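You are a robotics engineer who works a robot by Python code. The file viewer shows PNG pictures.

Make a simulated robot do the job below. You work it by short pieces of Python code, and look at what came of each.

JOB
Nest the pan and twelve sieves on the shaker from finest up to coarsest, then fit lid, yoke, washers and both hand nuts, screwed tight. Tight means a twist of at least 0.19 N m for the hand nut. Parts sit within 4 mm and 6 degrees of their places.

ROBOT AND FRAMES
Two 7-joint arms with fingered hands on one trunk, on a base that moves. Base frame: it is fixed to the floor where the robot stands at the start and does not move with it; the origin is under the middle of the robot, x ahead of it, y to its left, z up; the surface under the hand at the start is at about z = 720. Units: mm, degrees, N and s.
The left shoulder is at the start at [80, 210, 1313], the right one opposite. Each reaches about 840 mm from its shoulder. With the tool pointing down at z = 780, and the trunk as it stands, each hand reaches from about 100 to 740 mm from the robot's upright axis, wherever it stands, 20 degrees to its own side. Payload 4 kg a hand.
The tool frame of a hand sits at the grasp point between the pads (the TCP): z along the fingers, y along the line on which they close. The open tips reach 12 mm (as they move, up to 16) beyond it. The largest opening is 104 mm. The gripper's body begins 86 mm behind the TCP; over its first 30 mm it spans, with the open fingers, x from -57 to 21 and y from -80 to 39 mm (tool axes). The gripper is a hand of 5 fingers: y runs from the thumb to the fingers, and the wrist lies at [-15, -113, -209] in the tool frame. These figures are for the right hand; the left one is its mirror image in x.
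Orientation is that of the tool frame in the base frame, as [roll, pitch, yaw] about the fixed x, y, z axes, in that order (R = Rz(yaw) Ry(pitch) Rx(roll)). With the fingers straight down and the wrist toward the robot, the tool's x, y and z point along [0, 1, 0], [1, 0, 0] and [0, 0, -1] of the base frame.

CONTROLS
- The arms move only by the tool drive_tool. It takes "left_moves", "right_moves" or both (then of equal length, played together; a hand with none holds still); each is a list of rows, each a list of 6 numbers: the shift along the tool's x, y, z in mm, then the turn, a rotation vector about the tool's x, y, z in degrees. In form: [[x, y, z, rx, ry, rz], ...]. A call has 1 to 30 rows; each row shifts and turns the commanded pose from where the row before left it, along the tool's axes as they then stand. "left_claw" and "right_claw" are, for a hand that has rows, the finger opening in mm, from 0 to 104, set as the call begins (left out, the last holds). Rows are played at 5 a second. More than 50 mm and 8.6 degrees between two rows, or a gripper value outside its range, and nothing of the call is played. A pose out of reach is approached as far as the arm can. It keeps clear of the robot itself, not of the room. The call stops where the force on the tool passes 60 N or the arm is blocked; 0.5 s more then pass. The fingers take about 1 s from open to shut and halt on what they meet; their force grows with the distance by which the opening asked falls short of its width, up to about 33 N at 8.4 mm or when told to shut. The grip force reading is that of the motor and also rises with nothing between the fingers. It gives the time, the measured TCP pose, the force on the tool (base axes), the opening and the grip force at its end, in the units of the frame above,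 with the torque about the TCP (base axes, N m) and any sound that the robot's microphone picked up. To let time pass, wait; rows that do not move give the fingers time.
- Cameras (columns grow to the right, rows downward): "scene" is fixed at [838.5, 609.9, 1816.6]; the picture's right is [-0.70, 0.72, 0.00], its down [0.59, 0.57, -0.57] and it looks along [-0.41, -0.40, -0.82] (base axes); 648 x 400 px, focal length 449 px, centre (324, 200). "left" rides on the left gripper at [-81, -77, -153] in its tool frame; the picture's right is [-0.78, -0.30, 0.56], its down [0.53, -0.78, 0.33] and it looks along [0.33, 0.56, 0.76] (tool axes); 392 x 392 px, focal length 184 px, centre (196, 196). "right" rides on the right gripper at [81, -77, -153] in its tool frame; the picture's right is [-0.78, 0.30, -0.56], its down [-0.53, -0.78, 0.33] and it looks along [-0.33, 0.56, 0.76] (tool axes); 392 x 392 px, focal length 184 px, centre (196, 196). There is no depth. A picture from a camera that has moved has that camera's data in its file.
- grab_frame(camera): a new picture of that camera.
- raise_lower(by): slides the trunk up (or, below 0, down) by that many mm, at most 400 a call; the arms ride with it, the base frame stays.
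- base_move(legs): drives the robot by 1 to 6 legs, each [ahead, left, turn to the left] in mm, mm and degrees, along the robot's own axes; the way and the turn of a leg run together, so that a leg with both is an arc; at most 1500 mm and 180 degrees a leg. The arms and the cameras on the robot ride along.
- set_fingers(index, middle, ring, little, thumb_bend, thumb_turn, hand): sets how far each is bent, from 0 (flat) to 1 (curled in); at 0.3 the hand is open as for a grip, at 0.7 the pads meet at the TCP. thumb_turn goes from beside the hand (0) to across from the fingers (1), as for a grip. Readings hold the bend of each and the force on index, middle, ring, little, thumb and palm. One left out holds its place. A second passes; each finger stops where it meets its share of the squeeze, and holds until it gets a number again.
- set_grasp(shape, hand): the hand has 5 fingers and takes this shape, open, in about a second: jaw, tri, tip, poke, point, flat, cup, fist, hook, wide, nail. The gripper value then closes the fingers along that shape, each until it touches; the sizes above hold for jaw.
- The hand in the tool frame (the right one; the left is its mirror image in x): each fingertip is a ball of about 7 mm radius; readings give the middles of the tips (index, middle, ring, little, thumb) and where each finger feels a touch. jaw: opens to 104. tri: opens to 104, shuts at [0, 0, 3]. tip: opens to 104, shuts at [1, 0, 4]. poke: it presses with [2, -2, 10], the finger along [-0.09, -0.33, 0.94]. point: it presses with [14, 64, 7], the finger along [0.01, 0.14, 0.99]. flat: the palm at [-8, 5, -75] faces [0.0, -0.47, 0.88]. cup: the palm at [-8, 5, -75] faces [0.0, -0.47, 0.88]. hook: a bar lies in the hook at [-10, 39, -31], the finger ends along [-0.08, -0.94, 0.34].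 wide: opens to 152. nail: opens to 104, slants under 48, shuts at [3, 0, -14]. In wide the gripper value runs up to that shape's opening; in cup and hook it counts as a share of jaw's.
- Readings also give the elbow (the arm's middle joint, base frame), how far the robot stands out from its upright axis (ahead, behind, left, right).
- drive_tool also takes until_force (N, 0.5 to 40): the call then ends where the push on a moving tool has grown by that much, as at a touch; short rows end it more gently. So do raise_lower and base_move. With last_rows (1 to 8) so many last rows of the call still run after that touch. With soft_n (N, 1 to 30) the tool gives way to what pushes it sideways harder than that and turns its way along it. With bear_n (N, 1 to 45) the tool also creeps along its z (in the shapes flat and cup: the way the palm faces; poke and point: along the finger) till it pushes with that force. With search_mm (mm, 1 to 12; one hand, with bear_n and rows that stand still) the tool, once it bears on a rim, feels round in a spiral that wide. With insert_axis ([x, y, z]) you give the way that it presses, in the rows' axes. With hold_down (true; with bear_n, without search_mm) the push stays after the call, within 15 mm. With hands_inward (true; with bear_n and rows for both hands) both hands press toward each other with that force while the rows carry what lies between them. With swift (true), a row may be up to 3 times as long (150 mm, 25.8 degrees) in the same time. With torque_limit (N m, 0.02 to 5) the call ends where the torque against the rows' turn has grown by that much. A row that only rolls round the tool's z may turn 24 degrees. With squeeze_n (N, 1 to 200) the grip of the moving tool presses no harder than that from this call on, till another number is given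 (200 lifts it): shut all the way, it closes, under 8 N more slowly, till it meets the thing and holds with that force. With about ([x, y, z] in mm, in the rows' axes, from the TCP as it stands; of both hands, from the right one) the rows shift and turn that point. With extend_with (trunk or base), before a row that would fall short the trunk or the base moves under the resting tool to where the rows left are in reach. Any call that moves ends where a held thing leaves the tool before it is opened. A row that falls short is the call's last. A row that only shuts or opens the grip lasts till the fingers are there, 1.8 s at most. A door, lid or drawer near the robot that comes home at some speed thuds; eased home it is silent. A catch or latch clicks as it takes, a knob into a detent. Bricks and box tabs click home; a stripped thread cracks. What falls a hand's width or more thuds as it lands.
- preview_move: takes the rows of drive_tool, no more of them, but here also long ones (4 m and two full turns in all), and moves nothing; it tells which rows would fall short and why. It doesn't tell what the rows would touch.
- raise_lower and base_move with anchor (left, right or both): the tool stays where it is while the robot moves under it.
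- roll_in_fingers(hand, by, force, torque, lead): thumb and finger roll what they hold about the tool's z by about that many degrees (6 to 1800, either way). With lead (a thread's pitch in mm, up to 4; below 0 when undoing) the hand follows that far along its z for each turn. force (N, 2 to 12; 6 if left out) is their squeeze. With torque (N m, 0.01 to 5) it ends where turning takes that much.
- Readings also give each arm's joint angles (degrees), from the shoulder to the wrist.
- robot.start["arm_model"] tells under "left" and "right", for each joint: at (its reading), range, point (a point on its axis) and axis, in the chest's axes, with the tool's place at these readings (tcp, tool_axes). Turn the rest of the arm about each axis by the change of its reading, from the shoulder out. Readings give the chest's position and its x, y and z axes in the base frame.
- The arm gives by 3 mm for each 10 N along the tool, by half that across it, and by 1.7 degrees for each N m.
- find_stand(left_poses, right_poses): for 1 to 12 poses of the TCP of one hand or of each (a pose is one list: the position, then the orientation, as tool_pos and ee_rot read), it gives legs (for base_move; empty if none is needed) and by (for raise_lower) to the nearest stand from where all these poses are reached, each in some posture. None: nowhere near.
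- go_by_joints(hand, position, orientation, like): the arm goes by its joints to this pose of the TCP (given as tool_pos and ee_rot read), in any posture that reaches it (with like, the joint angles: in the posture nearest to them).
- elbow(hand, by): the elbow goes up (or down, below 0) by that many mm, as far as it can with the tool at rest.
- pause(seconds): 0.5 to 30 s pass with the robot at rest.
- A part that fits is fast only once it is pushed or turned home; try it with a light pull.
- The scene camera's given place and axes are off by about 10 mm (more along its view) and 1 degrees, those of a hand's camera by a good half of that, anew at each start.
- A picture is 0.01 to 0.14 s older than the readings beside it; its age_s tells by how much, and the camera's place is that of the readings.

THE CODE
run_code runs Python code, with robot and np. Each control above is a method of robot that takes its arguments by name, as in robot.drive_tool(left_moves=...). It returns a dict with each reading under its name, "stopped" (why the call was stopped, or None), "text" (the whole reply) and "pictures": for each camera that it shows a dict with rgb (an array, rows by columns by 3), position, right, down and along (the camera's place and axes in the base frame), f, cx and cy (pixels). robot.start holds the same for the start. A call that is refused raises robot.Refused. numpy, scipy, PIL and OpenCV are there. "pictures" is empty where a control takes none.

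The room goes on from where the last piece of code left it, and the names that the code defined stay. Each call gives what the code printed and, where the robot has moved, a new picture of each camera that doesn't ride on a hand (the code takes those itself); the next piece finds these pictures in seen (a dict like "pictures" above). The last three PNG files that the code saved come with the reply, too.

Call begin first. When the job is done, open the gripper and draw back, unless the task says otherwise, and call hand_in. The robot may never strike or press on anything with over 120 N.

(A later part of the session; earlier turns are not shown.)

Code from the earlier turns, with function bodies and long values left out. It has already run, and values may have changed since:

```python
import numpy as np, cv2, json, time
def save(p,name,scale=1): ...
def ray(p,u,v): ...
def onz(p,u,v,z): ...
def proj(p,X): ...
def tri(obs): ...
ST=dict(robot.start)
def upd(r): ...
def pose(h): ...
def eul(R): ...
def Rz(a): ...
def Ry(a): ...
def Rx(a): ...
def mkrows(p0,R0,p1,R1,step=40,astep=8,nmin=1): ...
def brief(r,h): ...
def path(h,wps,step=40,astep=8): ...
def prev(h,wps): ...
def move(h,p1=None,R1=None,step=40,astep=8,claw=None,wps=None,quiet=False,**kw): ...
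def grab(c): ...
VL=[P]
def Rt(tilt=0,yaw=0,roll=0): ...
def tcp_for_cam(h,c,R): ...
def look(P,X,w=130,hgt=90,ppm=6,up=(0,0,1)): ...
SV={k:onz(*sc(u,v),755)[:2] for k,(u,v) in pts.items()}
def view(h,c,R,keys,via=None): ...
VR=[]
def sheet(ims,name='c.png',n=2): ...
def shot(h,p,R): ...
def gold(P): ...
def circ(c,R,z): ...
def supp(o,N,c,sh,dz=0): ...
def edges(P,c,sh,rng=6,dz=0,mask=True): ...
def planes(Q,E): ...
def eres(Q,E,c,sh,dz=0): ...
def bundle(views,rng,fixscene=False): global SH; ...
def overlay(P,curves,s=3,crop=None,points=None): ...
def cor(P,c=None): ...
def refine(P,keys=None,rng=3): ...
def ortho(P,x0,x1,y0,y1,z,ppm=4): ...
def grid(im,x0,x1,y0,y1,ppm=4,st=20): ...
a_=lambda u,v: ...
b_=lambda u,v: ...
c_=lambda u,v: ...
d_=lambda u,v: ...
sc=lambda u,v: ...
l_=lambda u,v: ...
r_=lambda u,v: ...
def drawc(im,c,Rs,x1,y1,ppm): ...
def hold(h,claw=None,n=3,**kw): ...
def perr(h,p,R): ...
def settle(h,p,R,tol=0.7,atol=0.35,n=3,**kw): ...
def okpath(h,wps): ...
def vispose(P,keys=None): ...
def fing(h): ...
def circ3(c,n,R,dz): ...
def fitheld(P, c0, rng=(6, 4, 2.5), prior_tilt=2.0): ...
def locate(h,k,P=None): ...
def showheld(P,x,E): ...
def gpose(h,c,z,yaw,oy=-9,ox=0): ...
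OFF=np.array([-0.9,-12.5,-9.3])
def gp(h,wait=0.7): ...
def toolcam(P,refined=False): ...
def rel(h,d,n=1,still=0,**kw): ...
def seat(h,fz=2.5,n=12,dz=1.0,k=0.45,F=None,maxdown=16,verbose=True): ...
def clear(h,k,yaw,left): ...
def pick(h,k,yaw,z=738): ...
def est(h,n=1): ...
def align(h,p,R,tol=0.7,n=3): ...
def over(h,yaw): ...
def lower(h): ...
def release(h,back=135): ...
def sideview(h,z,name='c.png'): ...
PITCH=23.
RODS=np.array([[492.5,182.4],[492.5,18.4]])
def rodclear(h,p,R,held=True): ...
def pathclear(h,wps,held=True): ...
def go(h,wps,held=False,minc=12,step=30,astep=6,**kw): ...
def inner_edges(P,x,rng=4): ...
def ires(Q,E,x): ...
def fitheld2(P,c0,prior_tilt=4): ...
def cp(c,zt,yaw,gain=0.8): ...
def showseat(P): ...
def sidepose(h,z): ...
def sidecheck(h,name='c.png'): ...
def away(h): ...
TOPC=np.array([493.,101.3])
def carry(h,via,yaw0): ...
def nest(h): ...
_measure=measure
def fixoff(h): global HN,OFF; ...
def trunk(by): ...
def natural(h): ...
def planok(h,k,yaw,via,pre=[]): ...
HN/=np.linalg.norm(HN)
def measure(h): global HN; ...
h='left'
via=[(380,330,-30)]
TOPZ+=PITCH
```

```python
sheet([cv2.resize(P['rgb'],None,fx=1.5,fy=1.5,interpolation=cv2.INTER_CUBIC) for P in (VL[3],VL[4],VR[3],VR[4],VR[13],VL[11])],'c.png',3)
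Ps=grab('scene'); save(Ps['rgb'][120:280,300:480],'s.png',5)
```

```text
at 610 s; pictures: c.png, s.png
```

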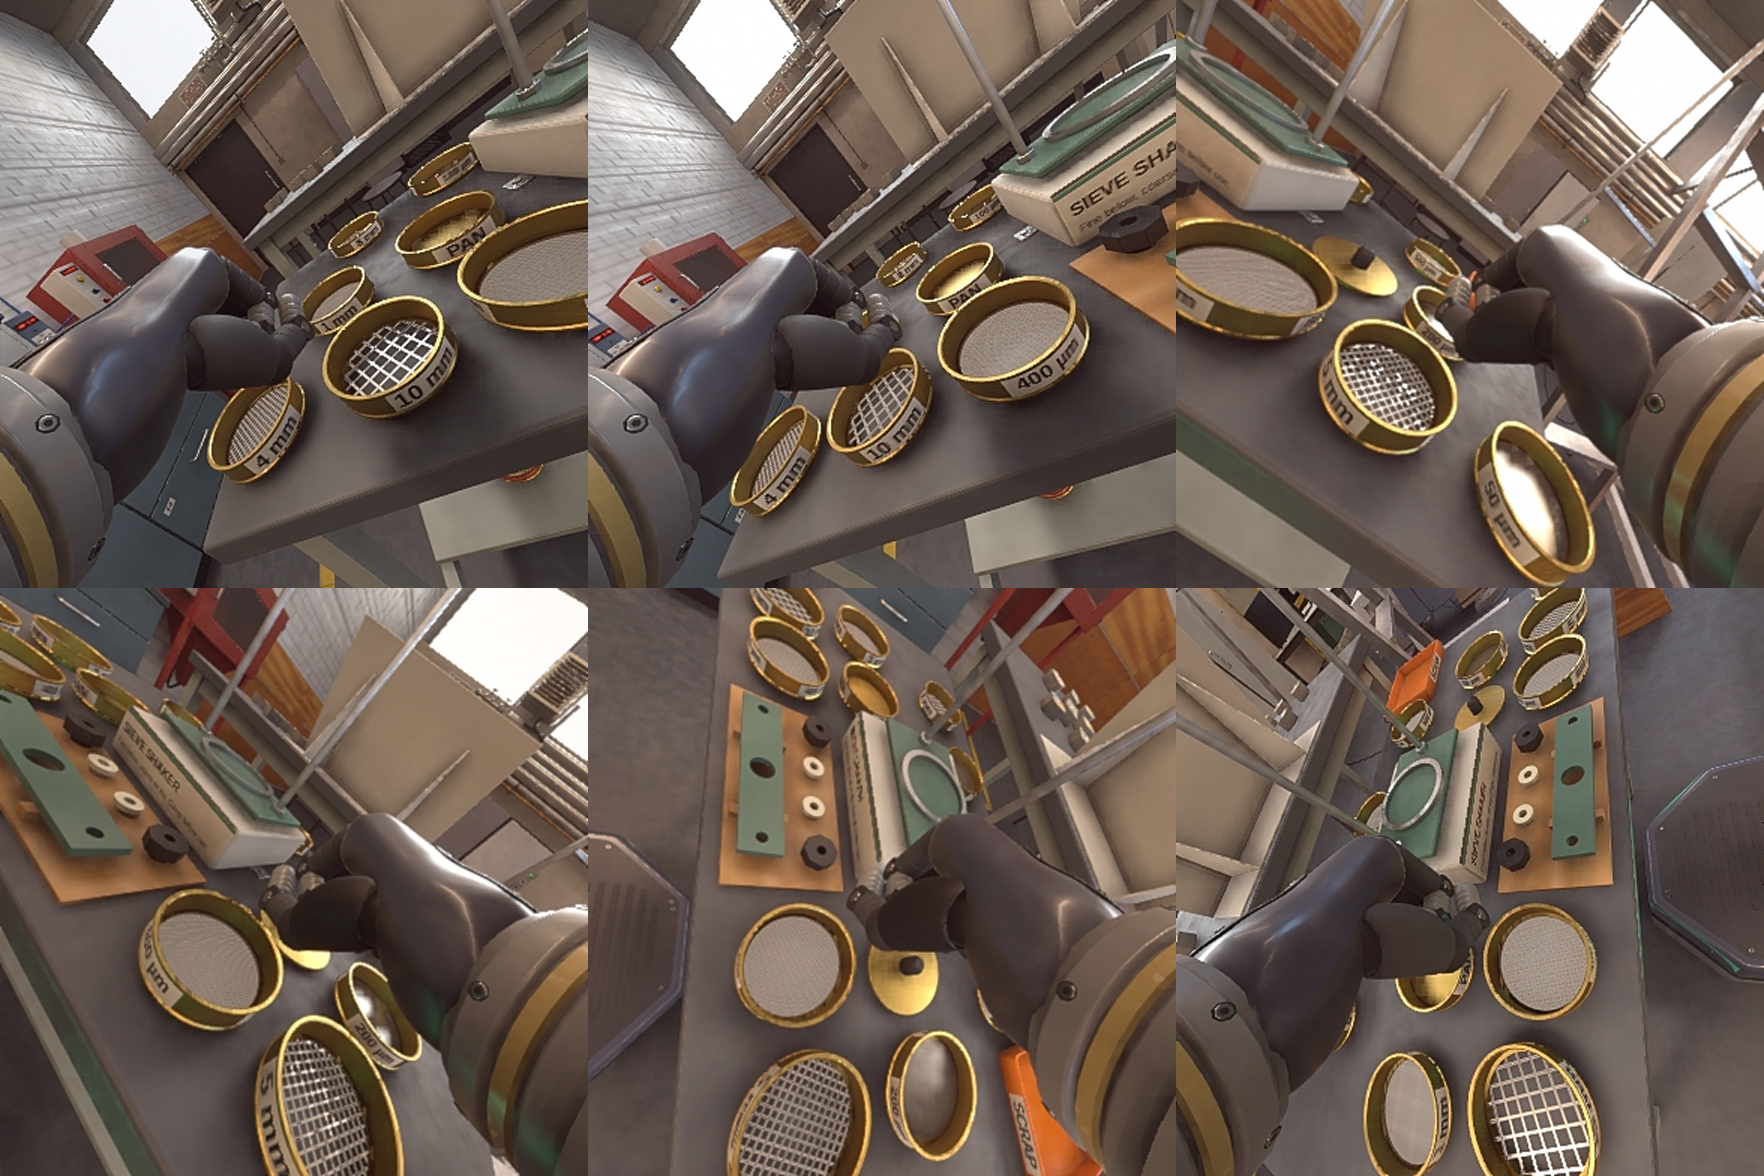

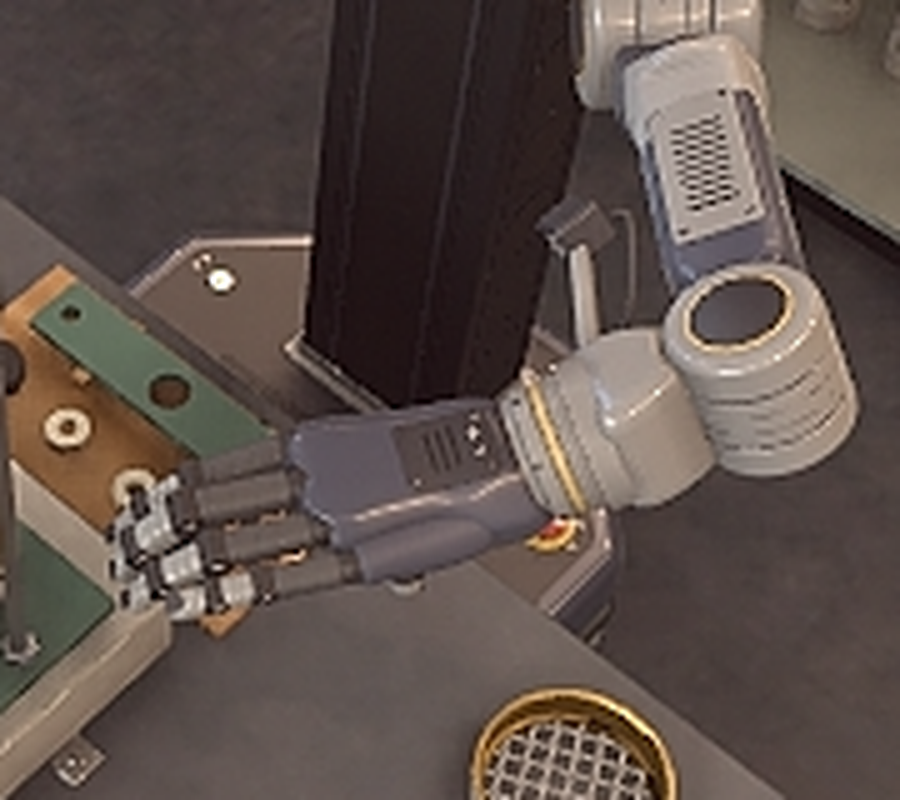

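```python
ims=[cv2.resize(P['rgb'][290:392,230:392],None,fx=6,fy=6,interpolation=cv2.INTER_CUBIC) for P in (VL[2],VL[3],VL[4])]
save(np.vstack(ims),'c.png')
X,e=tri([(cor(VL[3]),437/1.5,560/1.5),(cor(VL[4]),(977-588)/1.5,573/1.5)]); print('shelf corner',X,e)
for z in(100,200,300,X[2]):
    print(z,onz(cor(VL[4]),391,355,z),onz(cor(VL[4]),(977-588)/1.5,573/1.5,z),onz(cor(VR[3]),0,335,z),'base front',onz(cor(VL[11]),(1647-1176)/1.5,(850-588)/1.5,z),onz(cor(VR[13]),(700-588)/1.5,(930-588)/1.5,z))
```

```text
shelf corner [387.7 597.6 240.5] [np.float64(0.3), np.float64(0.3)]
100 [432.2 270.7 100. ] [440.5 665.3 100. ] [461.6 -75.4 100. ] base front [ 245.1 -109.4  100. ] [268.3  55.9 100. ]
200 [395.5 272.9 200. ] [402.7 617.1 200. ] [422.1 -92.5 200. ] base front [242.8 -60.9 200. ] [265.4  36.3 200. ]
300 [358.8 275.1 300. ] [364.9 569.  300. ] [ 382.5 -109.5  300. ] base front [240.4 -12.4 300. ] [262.4  16.7 300. ]
240.54456300680073 [380.6 273.8 240.5] [387.4 597.6 240.5] [406.  -99.4 240.5] base front [241.8 -41.2 240.5] [264.2  28.4 240.5]
at 610 s; pictures: c.png
```

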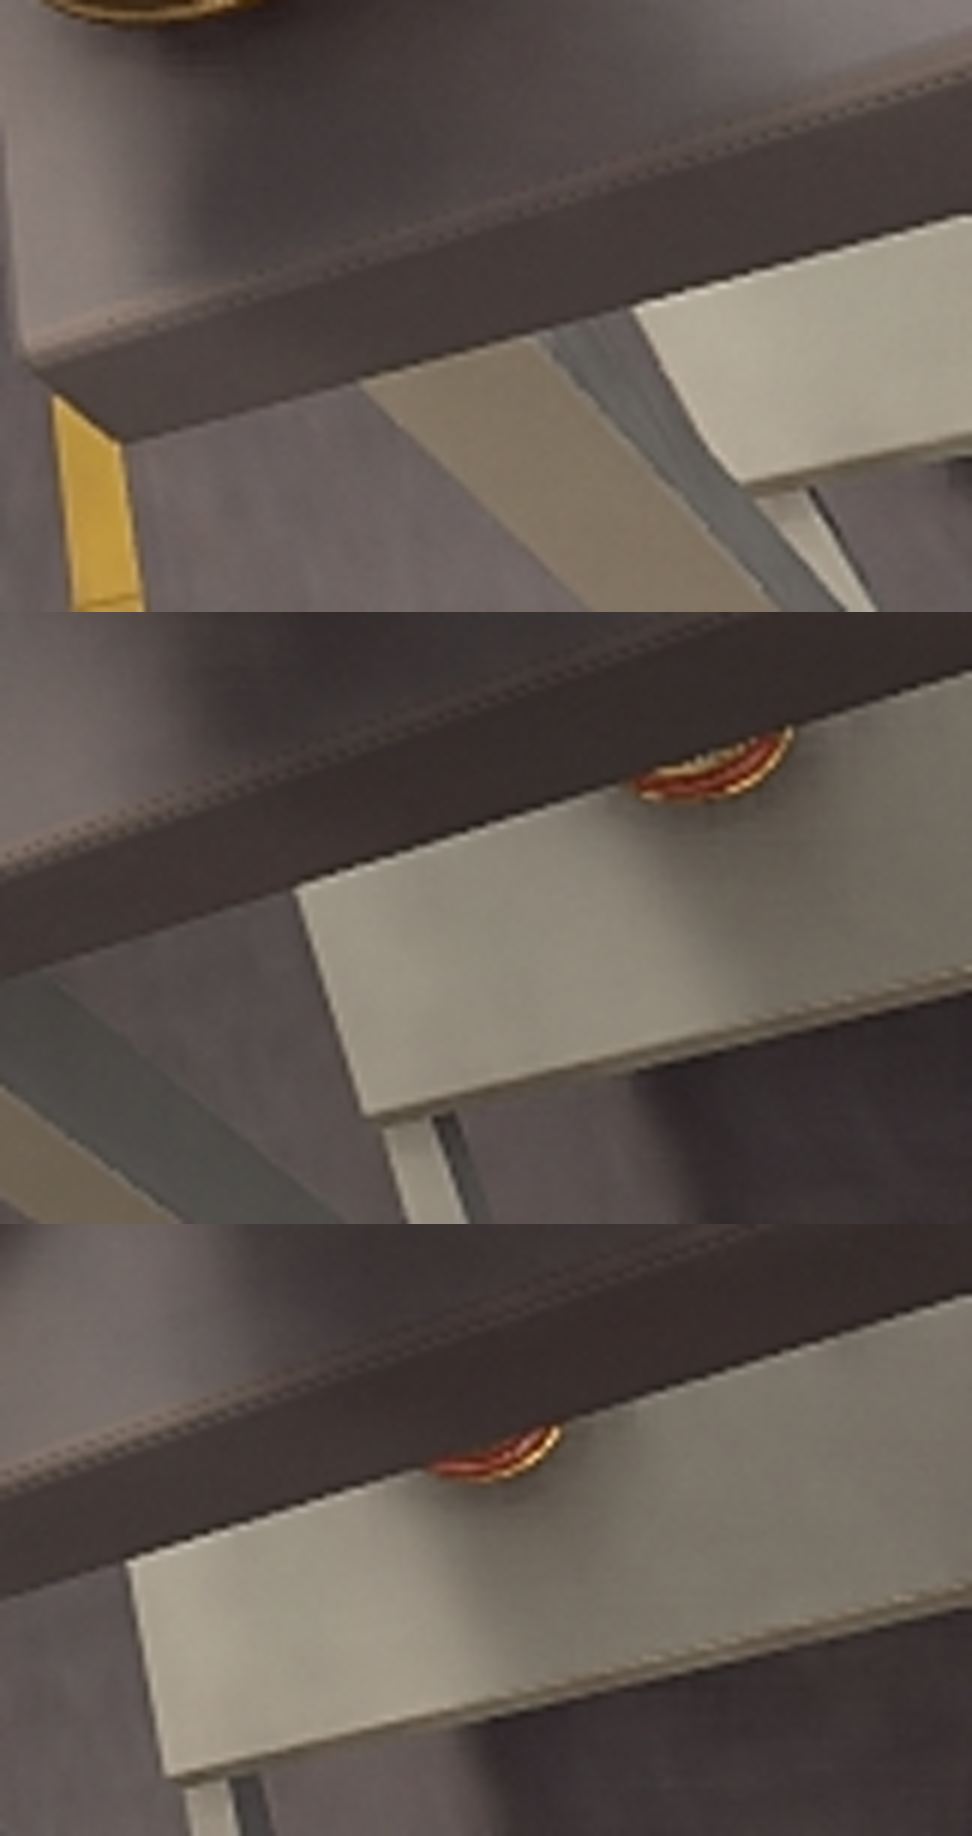

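```python
go('left',[([430,430,1090],Rt(10,-20))])
go('right',[([560,-200,1060],Rt(0,45))])
r=upd(robot.raise_lower(by=-220)); print(r['stopped'],r['chest position'],r['left_tool_pos'],r['right_tool_pos'],r['left_elbow'],r['right_elbow'])
h='right'
for yaw in(55,60,65):
    wps=[([650,-120,820],Rt(0,yaw)),gpose(h,SV['F'],800,yaw,oy=-3),gpose(h,SV['F'],737,yaw,oy=-12)]
    print(yaw,pathclear(h,wps),okpath(h,wps))
```

```text
clearance [61]
left t 612.2 stop: None pos [431.1, 431.9, 1092.1] rot [169.7, -0.3, 70.0] F [-0.5, 0.0, -0.9] T [0.01, -0.04, 0.02] w 140.0 gf 0.2
  elbow [95.2, 416.0, 1066.8]
  clearance [161]
right t 614.1 stop: None pos [560.5, -196.2, 1058.4] rot [-179.8, 0.0, 135.1] F [0.3, -0.5, 0.0] T [0.01, -0.02, 0.01] w 139.3 gf 0.1
  elbow [290.3, -192.8, 1066.0]
None [2.9, 0.6, 1063.9] [430.5, 431.1, 870.6] [561.0, -197.5, 839.2] [95.8, 416.8, 848.7] [288.8, -188.8, 848.6]
55 [132, 34, 41] True
60 [142, 37, 40] True
65 [152, 40, 41] True
at 617 s; pictures: scene
```

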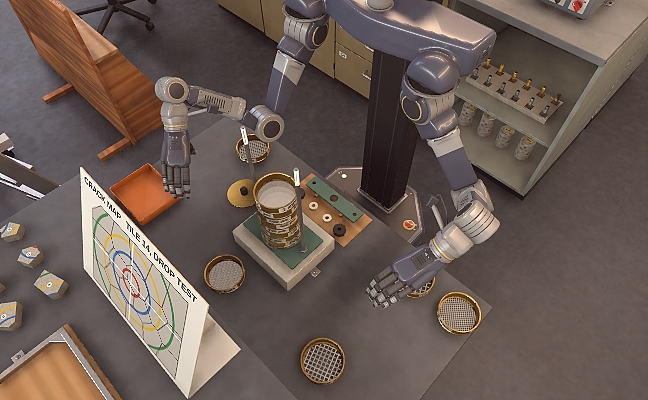

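```python
ys=np.arange(-400,600,8.)
cv=[np.stack([np.full_like(ys,x),ys,np.full_like(ys,z)],1) for x,z in((765,846),(765,816))]
def ov2(P):
    Q=cor(P); return overlay(P,[c[((c-Q['position'])@Q['along'])>30] for c in cv],s=2)
P=gp('right'); refine(P)
sheet([ov2(p) for p in (VR[6],VL[15],VL[6],P)],'c.png',2)
```

```text
at 618 s; pictures: scene, c.png
```

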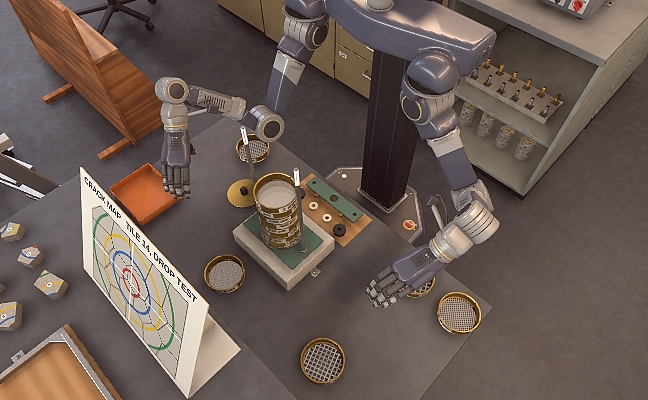

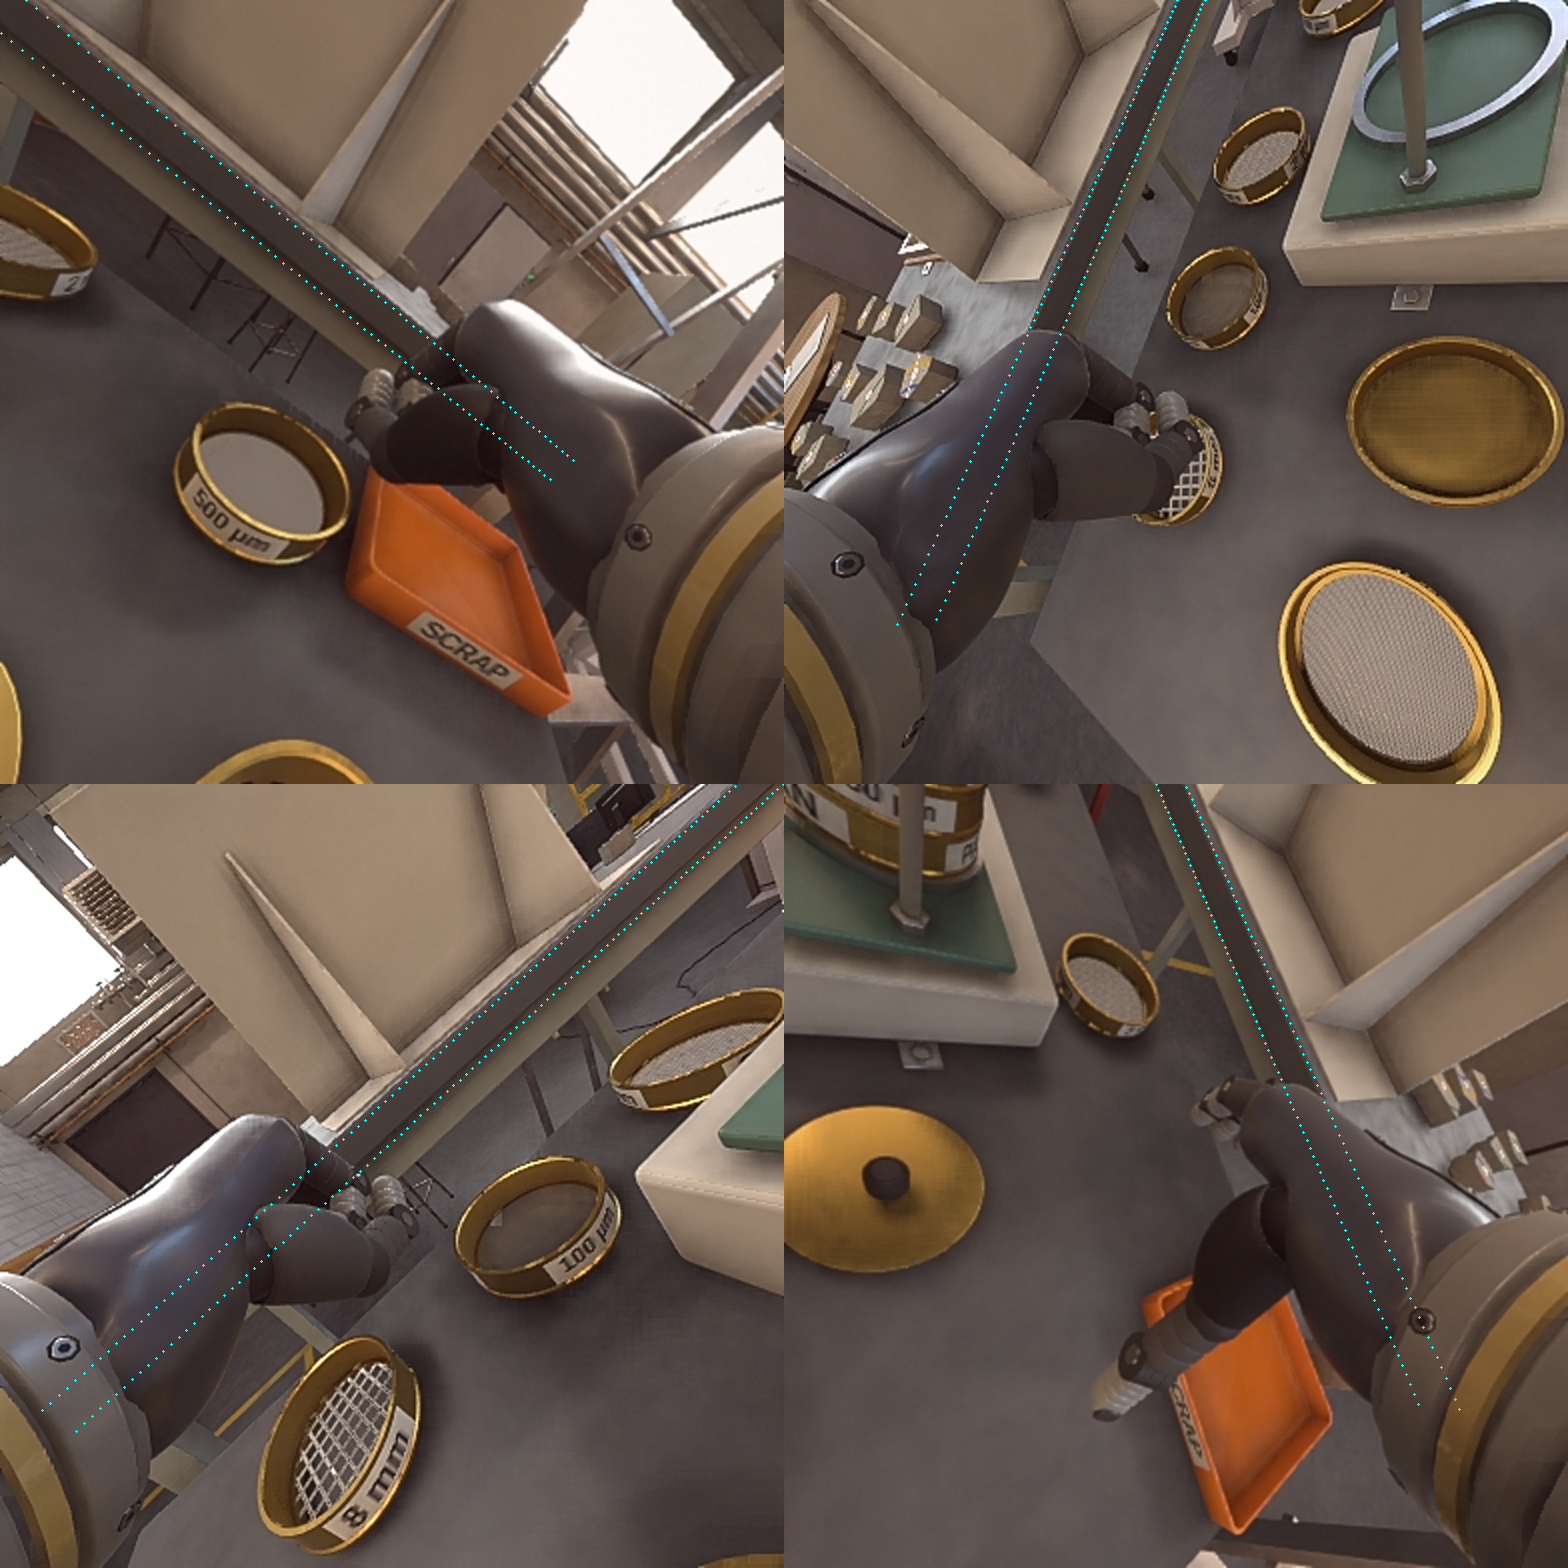

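```python
def forearm(h):
    p,R=pose(h); s=1 if h=='right' else -1; w=p+R@[-15*s,-113,-209]; e=np.array(ST[h+'_elbow'])
    pts=e+(w-e)*np.linspace(0,1,30)[:,None]
    return round(float(min(np.linalg.norm(pts[:,:2]-r,axis=1).min() for r in RODS))),e,w
hold(h,124,n=2)
for p,yaw in(([630,-130,815],60),([650,-50,800],65),([660,10,795],65),(gpose(h,SV['F'],790,65,oy=-3)[0],65)):
    r=go(h,[(p,Rt(0,yaw))],step=20,until_force=5); d=forearm(h); print(d)
    assert d[0]>72
```

```text
clearance [147]
right t 623.9 stop: None pos [627.8, -125.7, 816.3] rot [-179.9, 0.2, 150.1] F [1.3, 0.1, 1.0] T [0.0, 0.01, -0.05] w 123.4 gf 0.1
  elbow [320.0, -180.8, 886.8]
(228, array([ 320. , -180.8,  886.8]), array([ 584. , -230.5, 1025.5]))
  clearance [87]
right t 627.5 stop: None pos [651.7, -51.7, 799.4] rot [-179.9, 0.0, 155.0] F [0.3, 0.2, -0.1] T [0.02, 0.01, -0.01] w 123.4 gf 0.1
  elbow [331.1, -156.6, 908.8]
(177, array([ 331.1, -156.6,  908.8]), array([ 617.7, -160.1, 1008.6]))
  clearance [46]
right t 630.4 stop: None pos [660.0, 9.6, 795.3] rot [-179.8, 0.0, 155.0] F [0.7, 0.1, 1.1] T [-0.01, 0.01, 0.0] w 123.4 gf 0.1
  elbow [336.0, -136.5, 927.6]
(133, array([ 336. , -136.5,  927.6]), array([ 626.1,  -98.5, 1004.7]))
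  clearance [39]
right t 632.8 stop: None pos [669.7, 59.4, 789.2] rot [-179.9, 0.0, 155.0] F [-0.5, 0.0, -0.1] T [0.0, -0.01, 0.0] w 123.4 gf 0.0
  elbow [342.8, -117.5, 951.7]
(98, array([ 342.8, -117.5,  951.7]), array([635.7, -49. , 998.4]))
at 633 s; pictures: scene
```

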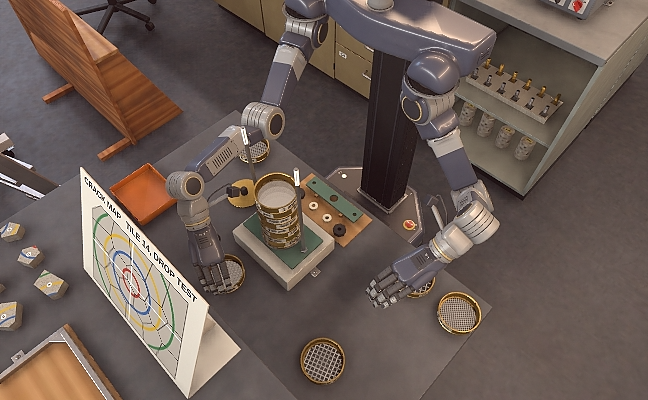

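```python
pick(h,'F',65); print(forearm(h))
```

```text
locate F [667.1  56.3] shift [-0.8 -0.1] 47 0.32
err [ -0.6   1.9 -15.3] [0.6 0.  0.1]
right t 638.5 stop: None pos [667.6, 59.9, 738.0] rot [179.4, -0.3, 154.9] F [-0.3, -0.9, -0.7] T [0.01, -0.02, 0.0] w 122.9 gf 0.1
closed [669.2, 64.6, 737.3] [-0.2  0.4  0.4]
  ff [3.3, 2.2, 3.2, 0.0, 9.4, 0.1] tips [[6.6, 43.9, 3.8], [-11.8, 44.0, 2.0], [-27.4, 38.1, 0.1], [-43.0, 67.1, -26.1], [2.0, -70.3, -3.1]] w 99.4
   right_touch [[6.0, 39.3, 4.2], [-10.9, 39.2, 2.4], [-24.7, 33.9, 0.4], None, [0.1, -62.7, -13.2]]
lift None [-0.09, 0.38, -0.89]
lift None [0.14, 0.21, -0.87]
  ff [3.4, 2.2, 3.2, 0.1, 8.9, 0.1] tips [[6.6, 43.9, 3.8], [-11.8, 44.0, 2.0], [-27.4, 38.1, 0.1], [-43.0, 67.1, -26.1], [2.0, -70.3, -3.1]] w 99.4
   right_touch [[5.2, 38.4, 4.3], [-11.9, 39.3, 3.4], [-26.0, 33.2, -0.8], None, [0.4, -62.8, -13.4]]
held [ -1.6 -11.1 -11.1   1.2  -1.1 -57.3] 77 0.3
held [ -1.6 -11.2 -11.5   1.2  -1.6 -57.3] 74 0.26
held [ -1.6 -11.1 -11.3   1.2  -1.5 -57.3] 76 0.25
OFF [ -2.3 -10.5 -10. ] 1.2
(97, array([ 338.8, -118.5,  945.9]), array([635.2, -46.7, 961.3]))
at 646 s; pictures: scene, held.png
```

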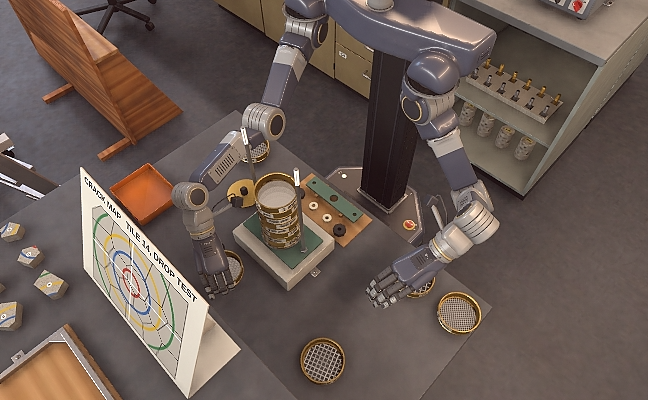

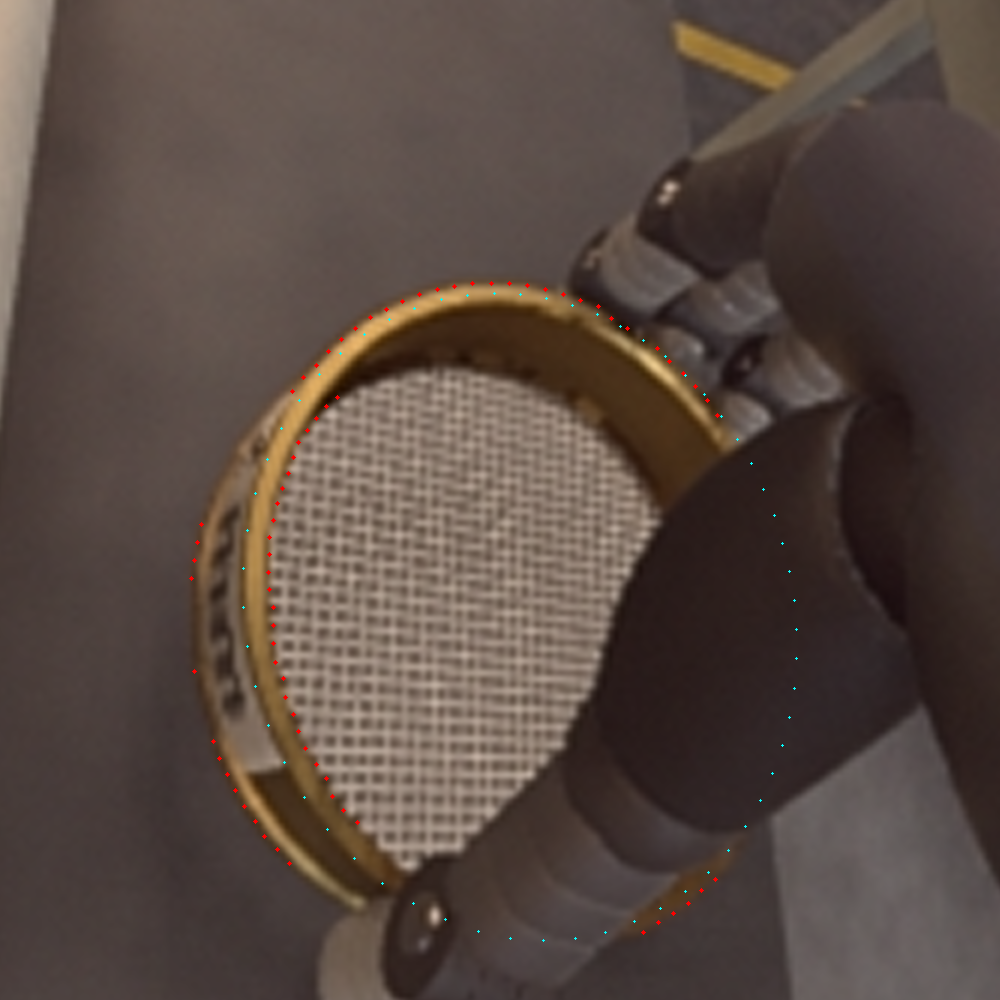

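```python
OFF=np.array([-1.7,-11.0,-11.0])
go(h,[([668,62,790],Rt(0,65)),([652,-50,800],Rt(0,65)),([625,-140,815],Rt(0,55)),([520,-190,825],Rt(0,40))],held=True,step=16,astep=4); fing(h)
r=upd(robot.raise_lower(by=220)); print(r['stopped'],r['chest position'],r['left_tool_pos'],r['right_tool_pos'],r['left_elbow'],r['right_elbow']); fing(h)
def carry(h,via,yaw0,lift=True):
    s=1 if h=='left' else -1
    p1,R1=pose(h); c0=(p1+R1@OFF)[:2]; zt=TOPZ+PITCH+28
    wps=([cp(c0,min(zt,815),yaw0)] if lift else [])+[cp(v[:2],v[3] if len(v)>3 else zt,v[2]) for v in via]+[cp([355,100+s*100],zt,-s*15),cp([368,TOPC[1]],zt,-s*10)]
    assert okpath(h,wps+[cp(TOPC,zt,-s*10),cp(TOPC,zt-30,-s*10)])
    go(h,wps,held=True,step=24,astep=5); fing(h)
TOPZ=985.0
carry(h,[(380,-120,25)],40,lift=False)
c=nest(h)
```

```text
clearance [41, 38, 87, 147]
right t 651.5 stop: None pos [519.8, -188.5, 827.3] rot [180.0, 0.4, 130.0] F [0.6, -1.0, -0.8] T [0.0, 0.0, 0.01] w 99.1 gf 8.6
  elbow [253.3, -184.1, 822.4]
  ff [3.2, 2.1, 3.2, 0.0, 8.6, 0.1] tips [[6.6, 43.9, 3.8], [-11.8, 44.0, 2.0], [-27.4, 38.1, 0.1], [-43.0, 67.1, -26.1], [1.2, -70.1, -3.6]] w 99.1
   right_touch [[5.6, 39.3, 3.7], [-11.0, 38.9, 3.2], [-26.2, 33.9, -0.1], None, [0.5, -62.8, -13.2]]
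None [3.8, 1.6, 1280.7] [430.6, 430.5, 1090.0] [520.2, -187.6, 1046.0] [92.9, 421.6, 1063.5] [255.9, -181.3, 1038.2]
  ff [3.3, 2.1, 3.2, 0.0, 8.5, 0.0] tips [[6.6, 43.9, 3.8], [-11.8, 44.0, 2.0], [-27.4, 38.1, 0.1], [-43.0, 67.1, -26.1], [1.2, -70.1, -3.6]] w 99.1
   right_touch [[6.3, 38.8, 4.4], [-11.1, 38.6, 2.6], [-25.7, 34.0, -0.6], None, [-0.6, -63.1, -12.7]]
  clearance [91, 41, 28]
right t 658.7 stop: None pos [379.3, 107.1, 1030.2] rot [-179.9, -0.5, 100.0] F [0.0, -0.7, 0.4] T [0.03, -0.04, -0.01] w 99.0 gf 8.1
  elbow [158.5, -100.7, 1021.0]
  ff [3.0, 2.0, 3.2, 0.0, 8.2, 0.0] tips [[6.6, 43.9, 3.8], [-11.8, 44.0, 2.0], [-27.4, 38.1, 0.1], [-43.0, 67.1, -26.1], [1.2, -70.1, -3.6]] w 99.0
   right_touch [[5.8, 38.5, 3.0], [-11.3, 38.8, 3.3], [-26.0, 34.0, 0.4], None, [-0.2, -62.3, -12.2]]
  align err [ 2.6 -0.6  0.8] [-0.2 -0.   0. ]
  align err [ 0.9  0.4 -0.1] [-0.2 -0.   0. ]
  align err [-1.5 -0.1  0.7] [-0.2 -0.   0. ]
  free [ 0.   0.2 -1.1]
   [ 0.   0.  -1.3] [504.8, 105.1, 1004.6] [ 0.   0.2 -1.1] [0.01, 0.01, 0.01] [3.2, 2.0, 3.3, 0.1, 8.0]
   [ 0.   0.  -1.3] [503.5, 104.9, 1003.3] [ 0.3  0.2 -0.8] [0.0, 0.04, -0.01] [3.1, 2.0, 3.2, 0.0, 8.1]
   [ 0.   0.  -1.3] [504.1, 105.6, 1000.6] [-0.2  0.  -1.3] [-0.02, 0.02, -0.01] [3.0, 2.0, 3.3, 0.0, 8.2]
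   [-0.   0.  -1.3] [503.5, 105.4, 1000.5] [ 0.2 -0.1 -0.8] [0.03, -0.04, -0.01] [3.2, 2.0, 3.2, 0.0, 8.1]
   [ 0.  -0.  -1.3] [504.7, 106.0, 998.5] [ 0.  -0.1 -0.6] [0.01, -0.03, -0.06] [3.1, 2.0, 3.3, 0.0, 8.2]
   [ 0.  -0.  -1.3] [503.9, 103.9, 998.0] [0.  0.5 0.9] [-0.02, -0.07, 0.03] [3.4, 2.0, 3.1, 0.1, 8.5]
   [ 0.   0.  -1.3] [504.2, 104.2, 997.6] [-0.3  0.1  2.5] [0.0, -0.11, 0.01] [3.2, 2.2, 3.3, 0.0, 8.9]
seated centre [ 493.3  100.5 1008.4] rise 23.4 F [-0.3  0.1  2.5]
  ff [3.1, 2.1, 3.3, 0.1, 8.8, 0.0] tips [[7.1, 43.4, 4.3], [-11.8, 44.0, 2.0], [-27.4, 38.1, 0.1], [-43.0, 67.1, -26.1], [1.2, -70.1, -3.6]] w 99.0
   right_touch [[5.7, 37.5, 4.6], [-11.4, 38.7, 2.3], [-25.8, 34.2, 0.2], None, [0.0, -63.3, -12.0]]
at 680 s; pictures: scene, seat.png
```

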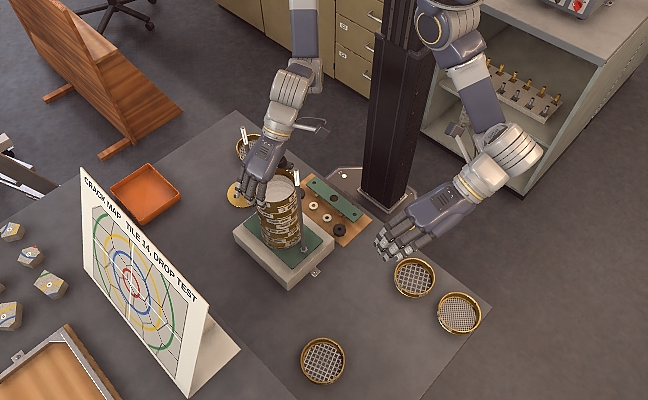

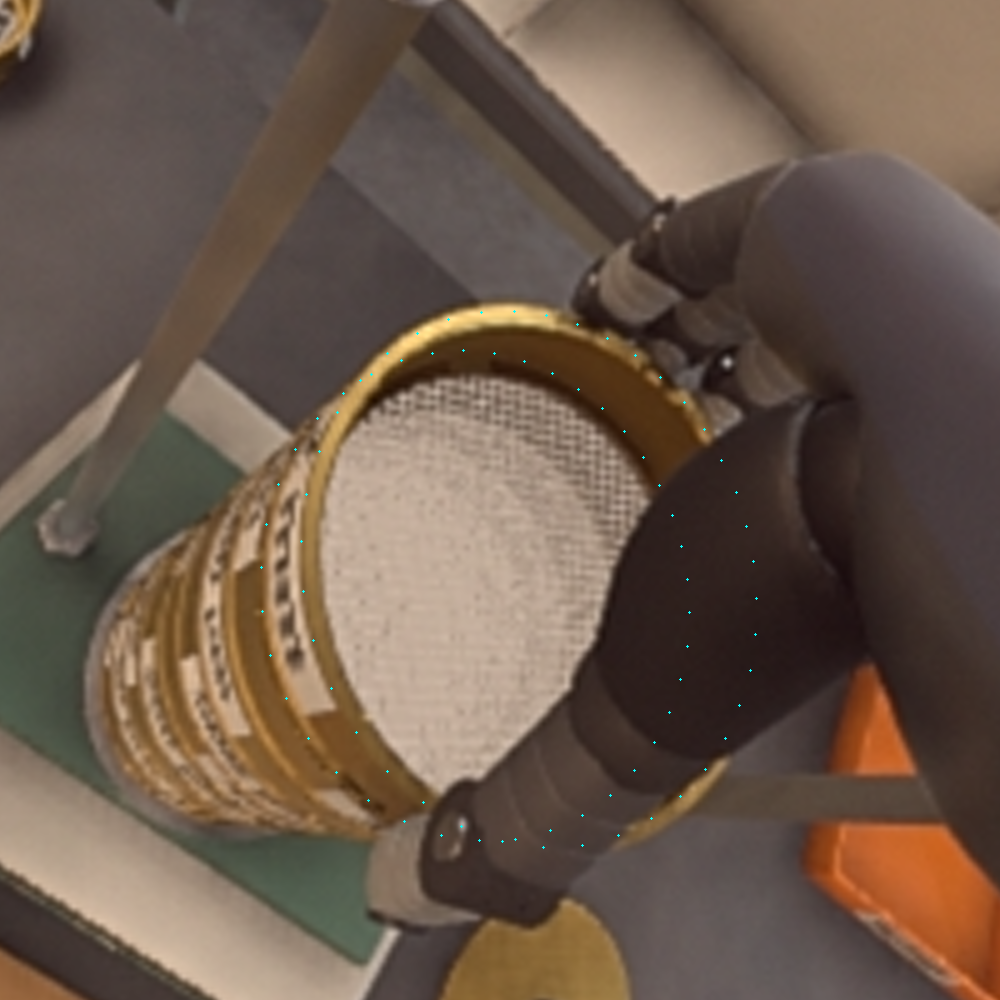

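```python
release('right'); TOPZ+=PITCH
go('right',[([365,-50,pose('right')[0][2]],Rt(0,20)),([380,-220,980],Rt(0,15))])
h='left'
go(h,[sidepose(h,TOPZ)]); sidecheck('left')
via=[(350,380,-10)]
pre=[([400,480,900],Rt(0,0))]
assert planok(h,'J',5,via,pre)
go(h,pre+[gpose(h,SV['J'],810,5,oy=-3)])
pick(h,'J',5); print(ST[h+'_elbow'])
```

```text
open [-0.1, -0.1, 0.75] [0.1, 0.0, 0.0, 0.0, 0.0, 0.1]
  clearance [31, 59]
right t 689.3 stop: None pos [377.8, -221.2, 977.1] rot [180.0, -0.3, 105.3] F [0.2, -0.2, 0.0] T [0.03, 0.0, -0.02] w 140.1 gf 0.0
  elbow [57.3, -206.9, 980.5]
  clearance [61]
left t 691.1 stop: None pos [443.3, 297.1, 975.6] rot [150.1, 0.2, 54.9] F [-0.3, -0.3, 0.4] T [0.0, -0.03, -0.01] w 140.0 gf 0.2
  elbow [65.5, 251.2, 986.6]
plan clearance [64, 246, 342, 342, 174, 40, 27, 17, 17, 17, 17]
  clearance [64, 246]
left t 695.3 stop: None pos [331.0, 565.1, 811.5] rot [179.8, 0.1, 95.3] F [0.2, 0.1, 0.5] T [0.01, -0.02, -0.01] w 140.0 gf 0.1
  elbow [67.5, 309.7, 1000.4]
locate J [326.7 565.2] shift [-0.4  0. ] 53 0.21
err [  0.1  -0.4 -15.6] [-0.2 -0.1 -0.2]
left t 701.9 stop: None pos [329.5, 561.9, 736.0] rot [179.9, 0.2, 94.9] F [0.5, -0.1, -0.6] T [0.01, 0.04, 0.02] w 125.2 gf 0.0
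closed [333.9, 563.0, 737.7] [ 0.2 -0.   0.2]
  ff [2.7, 2.2, 2.6, 0.1, 7.7, 0.1] tips [[-6.5, 42.5, 4.0], [11.6, 43.3, 3.4], [28.2, 37.1, 0.6], [42.7, 65.7, -26.0], [-1.8, -69.4, -4.7]] w 99.3
   left_touch [[-5.2, 39.5, 4.0], [10.8, 38.2, 3.2], [25.7, 32.7, -0.5], None, [-0.8, -63.0, -11.7]]
lift None [0.1, -0.15, -1.06]
lift None [-0.06, -0.12, -1.15]
  ff [2.7, 2.1, 2.7, 0.0, 7.6, 0.0] tips [[-6.5, 42.5, 4.0], [11.6, 43.3, 3.4], [28.2, 37.1, 0.6], [42.7, 65.7, -26.0], [-1.4, -70.3, -3.2]] w 99.2
   left_touch [[-5.6, 37.8, 3.8], [11.9, 38.0, 3.1], [24.9, 33.6, 0.3], None, [-1.2, -63.3, -10.4]]
held [  4.  -13.3  -8.6  -1.5   0.2 -57.3] 89 0.2
held [  4.1 -13.3  -8.6  -1.6   0.2 -57.3] 88 0.18
held [  4.1 -13.3  -8.6  -1.5  -0.  -57.3] 84 0.2
OFF [  3.7 -13.6  -9.2] -1.5
[70.3, 305.4, 999.1]
at 709 s; pictures: scene, c.png, held.png
```

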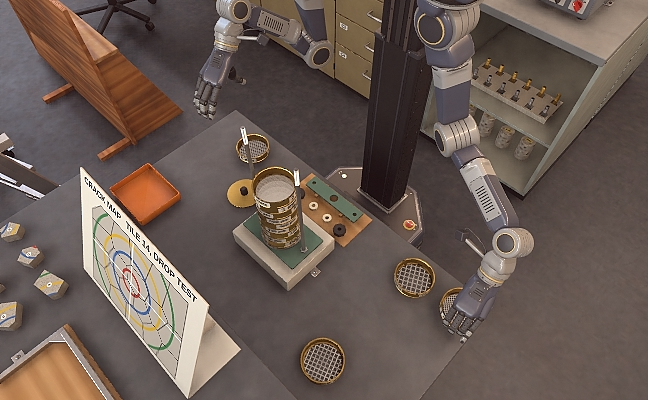

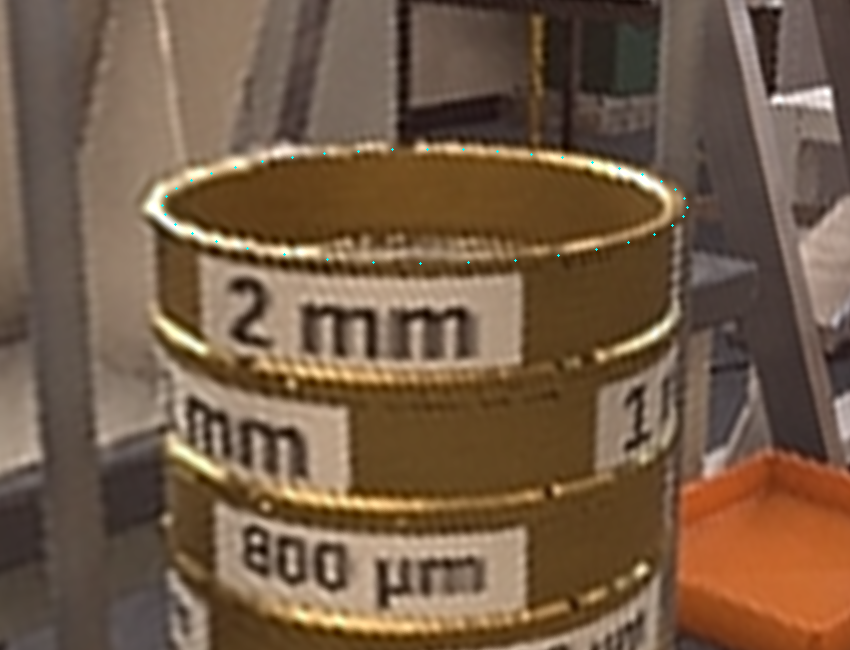

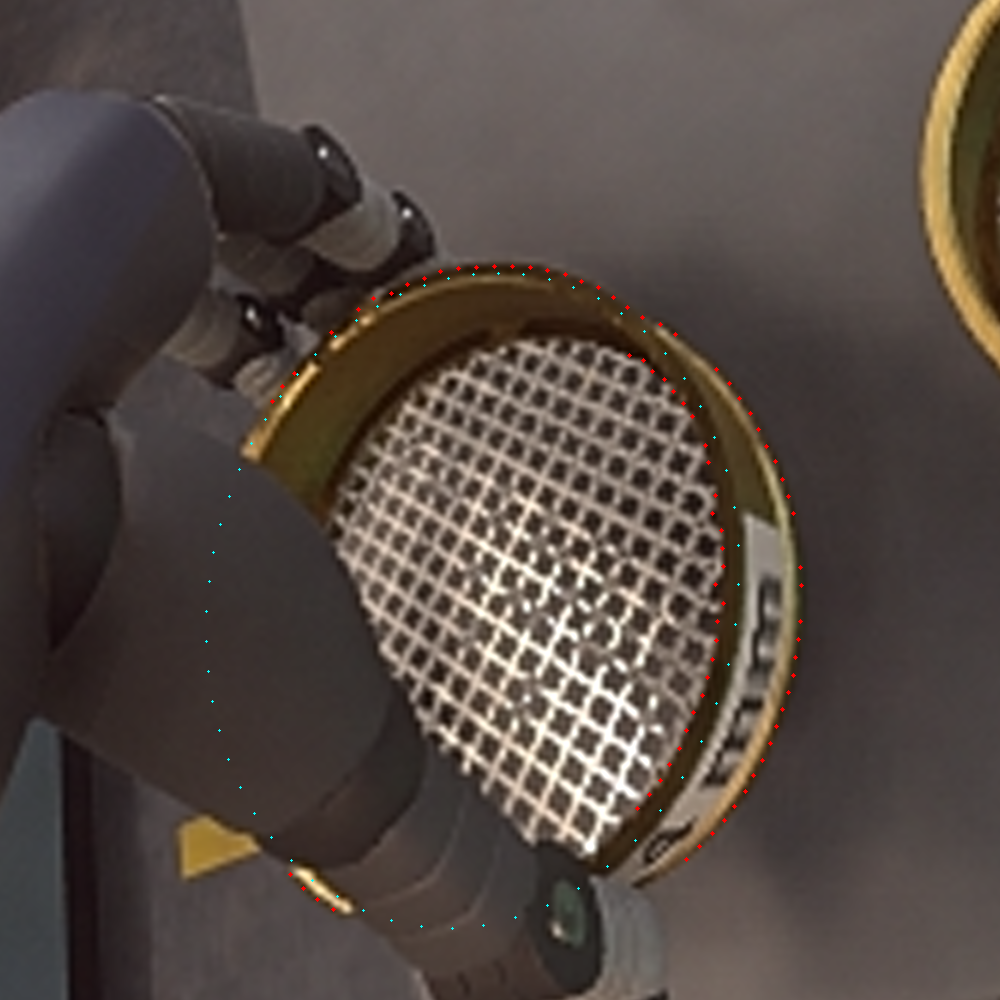

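```python
carry(h,via,5)
c=nest(h)
```

```text
clearance [342, 170, 39, 26]
left t 716.3 stop: None pos [382.5, 98.3, 1048.7] rot [-179.7, 0.7, 80.5] F [0.0, -0.4, -1.9] T [-0.03, 0.0, 0.01] w 98.7 gf 6.8
  elbow [193.4, 298.3, 1017.4]
  ff [2.5, 1.9, 2.6, 0.0, 7.0, 0.1] tips [[-6.5, 42.5, 4.0], [12.9, 42.8, 3.5], [28.2, 37.1, 0.6], [42.7, 65.7, -26.0], [-1.4, -70.3, -3.2]] w 98.7
   left_touch [[-5.5, 37.7, 4.8], [10.8, 37.9, 2.1], [26.4, 33.0, -0.2], None, [-2.1, -63.1, -10.5]]
  align err [-0.9 -0.3 -1.2] [-0.1  0.4 -0.3]
  align err [-0.1  0.5  0.3] [ 0.2 -0.   0.2]
  free [-0.3  0.1 -1.1]
   [ 0.  -0.  -1.3] [506.7, 95.7, 1026.9] [ 0.1 -0.1 -1.1] [0.0, 0.0, -0.01] [2.5, 1.9, 2.5, 0.0, 6.8]
   [ 0.  -0.  -1.3] [506.7, 95.7, 1027.0] [-0.1  0.2 -1.1] [-0.02, -0.03, -0.01] [2.5, 1.9, 2.7, 0.0, 6.9]
   [-0.   0.  -1.3] [506.5, 96.2, 1025.5] [-0.2 -0.7 -1.2] [0.0, 0.03, 0.03] [2.4, 1.8, 2.5, 0.0, 7.1]
   [-0.1 -0.3 -1.3] [506.1, 96.0, 1024.4] [-0.3 -0.1 -0.8] [0.01, -0.01, 0.03] [2.7, 1.9, 2.7, 0.1, 7.0]
   [-0.  -0.  -1.3] [505.8, 96.6, 1024.0] [ 0.2  0.3 -1.1] [0.0, -0.02, 0.03] [2.6, 1.9, 2.7, 0.0, 7.0]
   [ 0.   0.  -1.3] [506.4, 94.7, 1021.8] [0.4 0.1 0.1] [0.03, -0.07, 0.02] [2.6, 2.0, 2.7, 0.0, 7.1]
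   [ 0.   0.  -1.3] [506.2, 94.7, 1021.4] [ 0.2 -0.3  2.4] [0.06, -0.08, 0.0] [2.6, 2.1, 2.7, 0.0, 7.2]
seated centre [ 494.1  100.7 1030.8] rise 22.8 F [ 0.2 -0.3  2.4]
  ff [2.7, 2.1, 2.8, 0.0, 7.3, 0.0] tips [[-6.5, 42.5, 4.0], [12.9, 42.8, 3.5], [28.2, 37.1, 0.6], [42.7, 65.7, -26.0], [-1.4, -70.3, -3.2]] w 98.6
   left_touch [[-4.2, 37.8, 4.6], [11.3, 38.3, 3.9], [26.1, 32.7, 0.1], None, [-1.2, -62.7, -10.6]]
at 736 s; pictures: scene, seat.png
```

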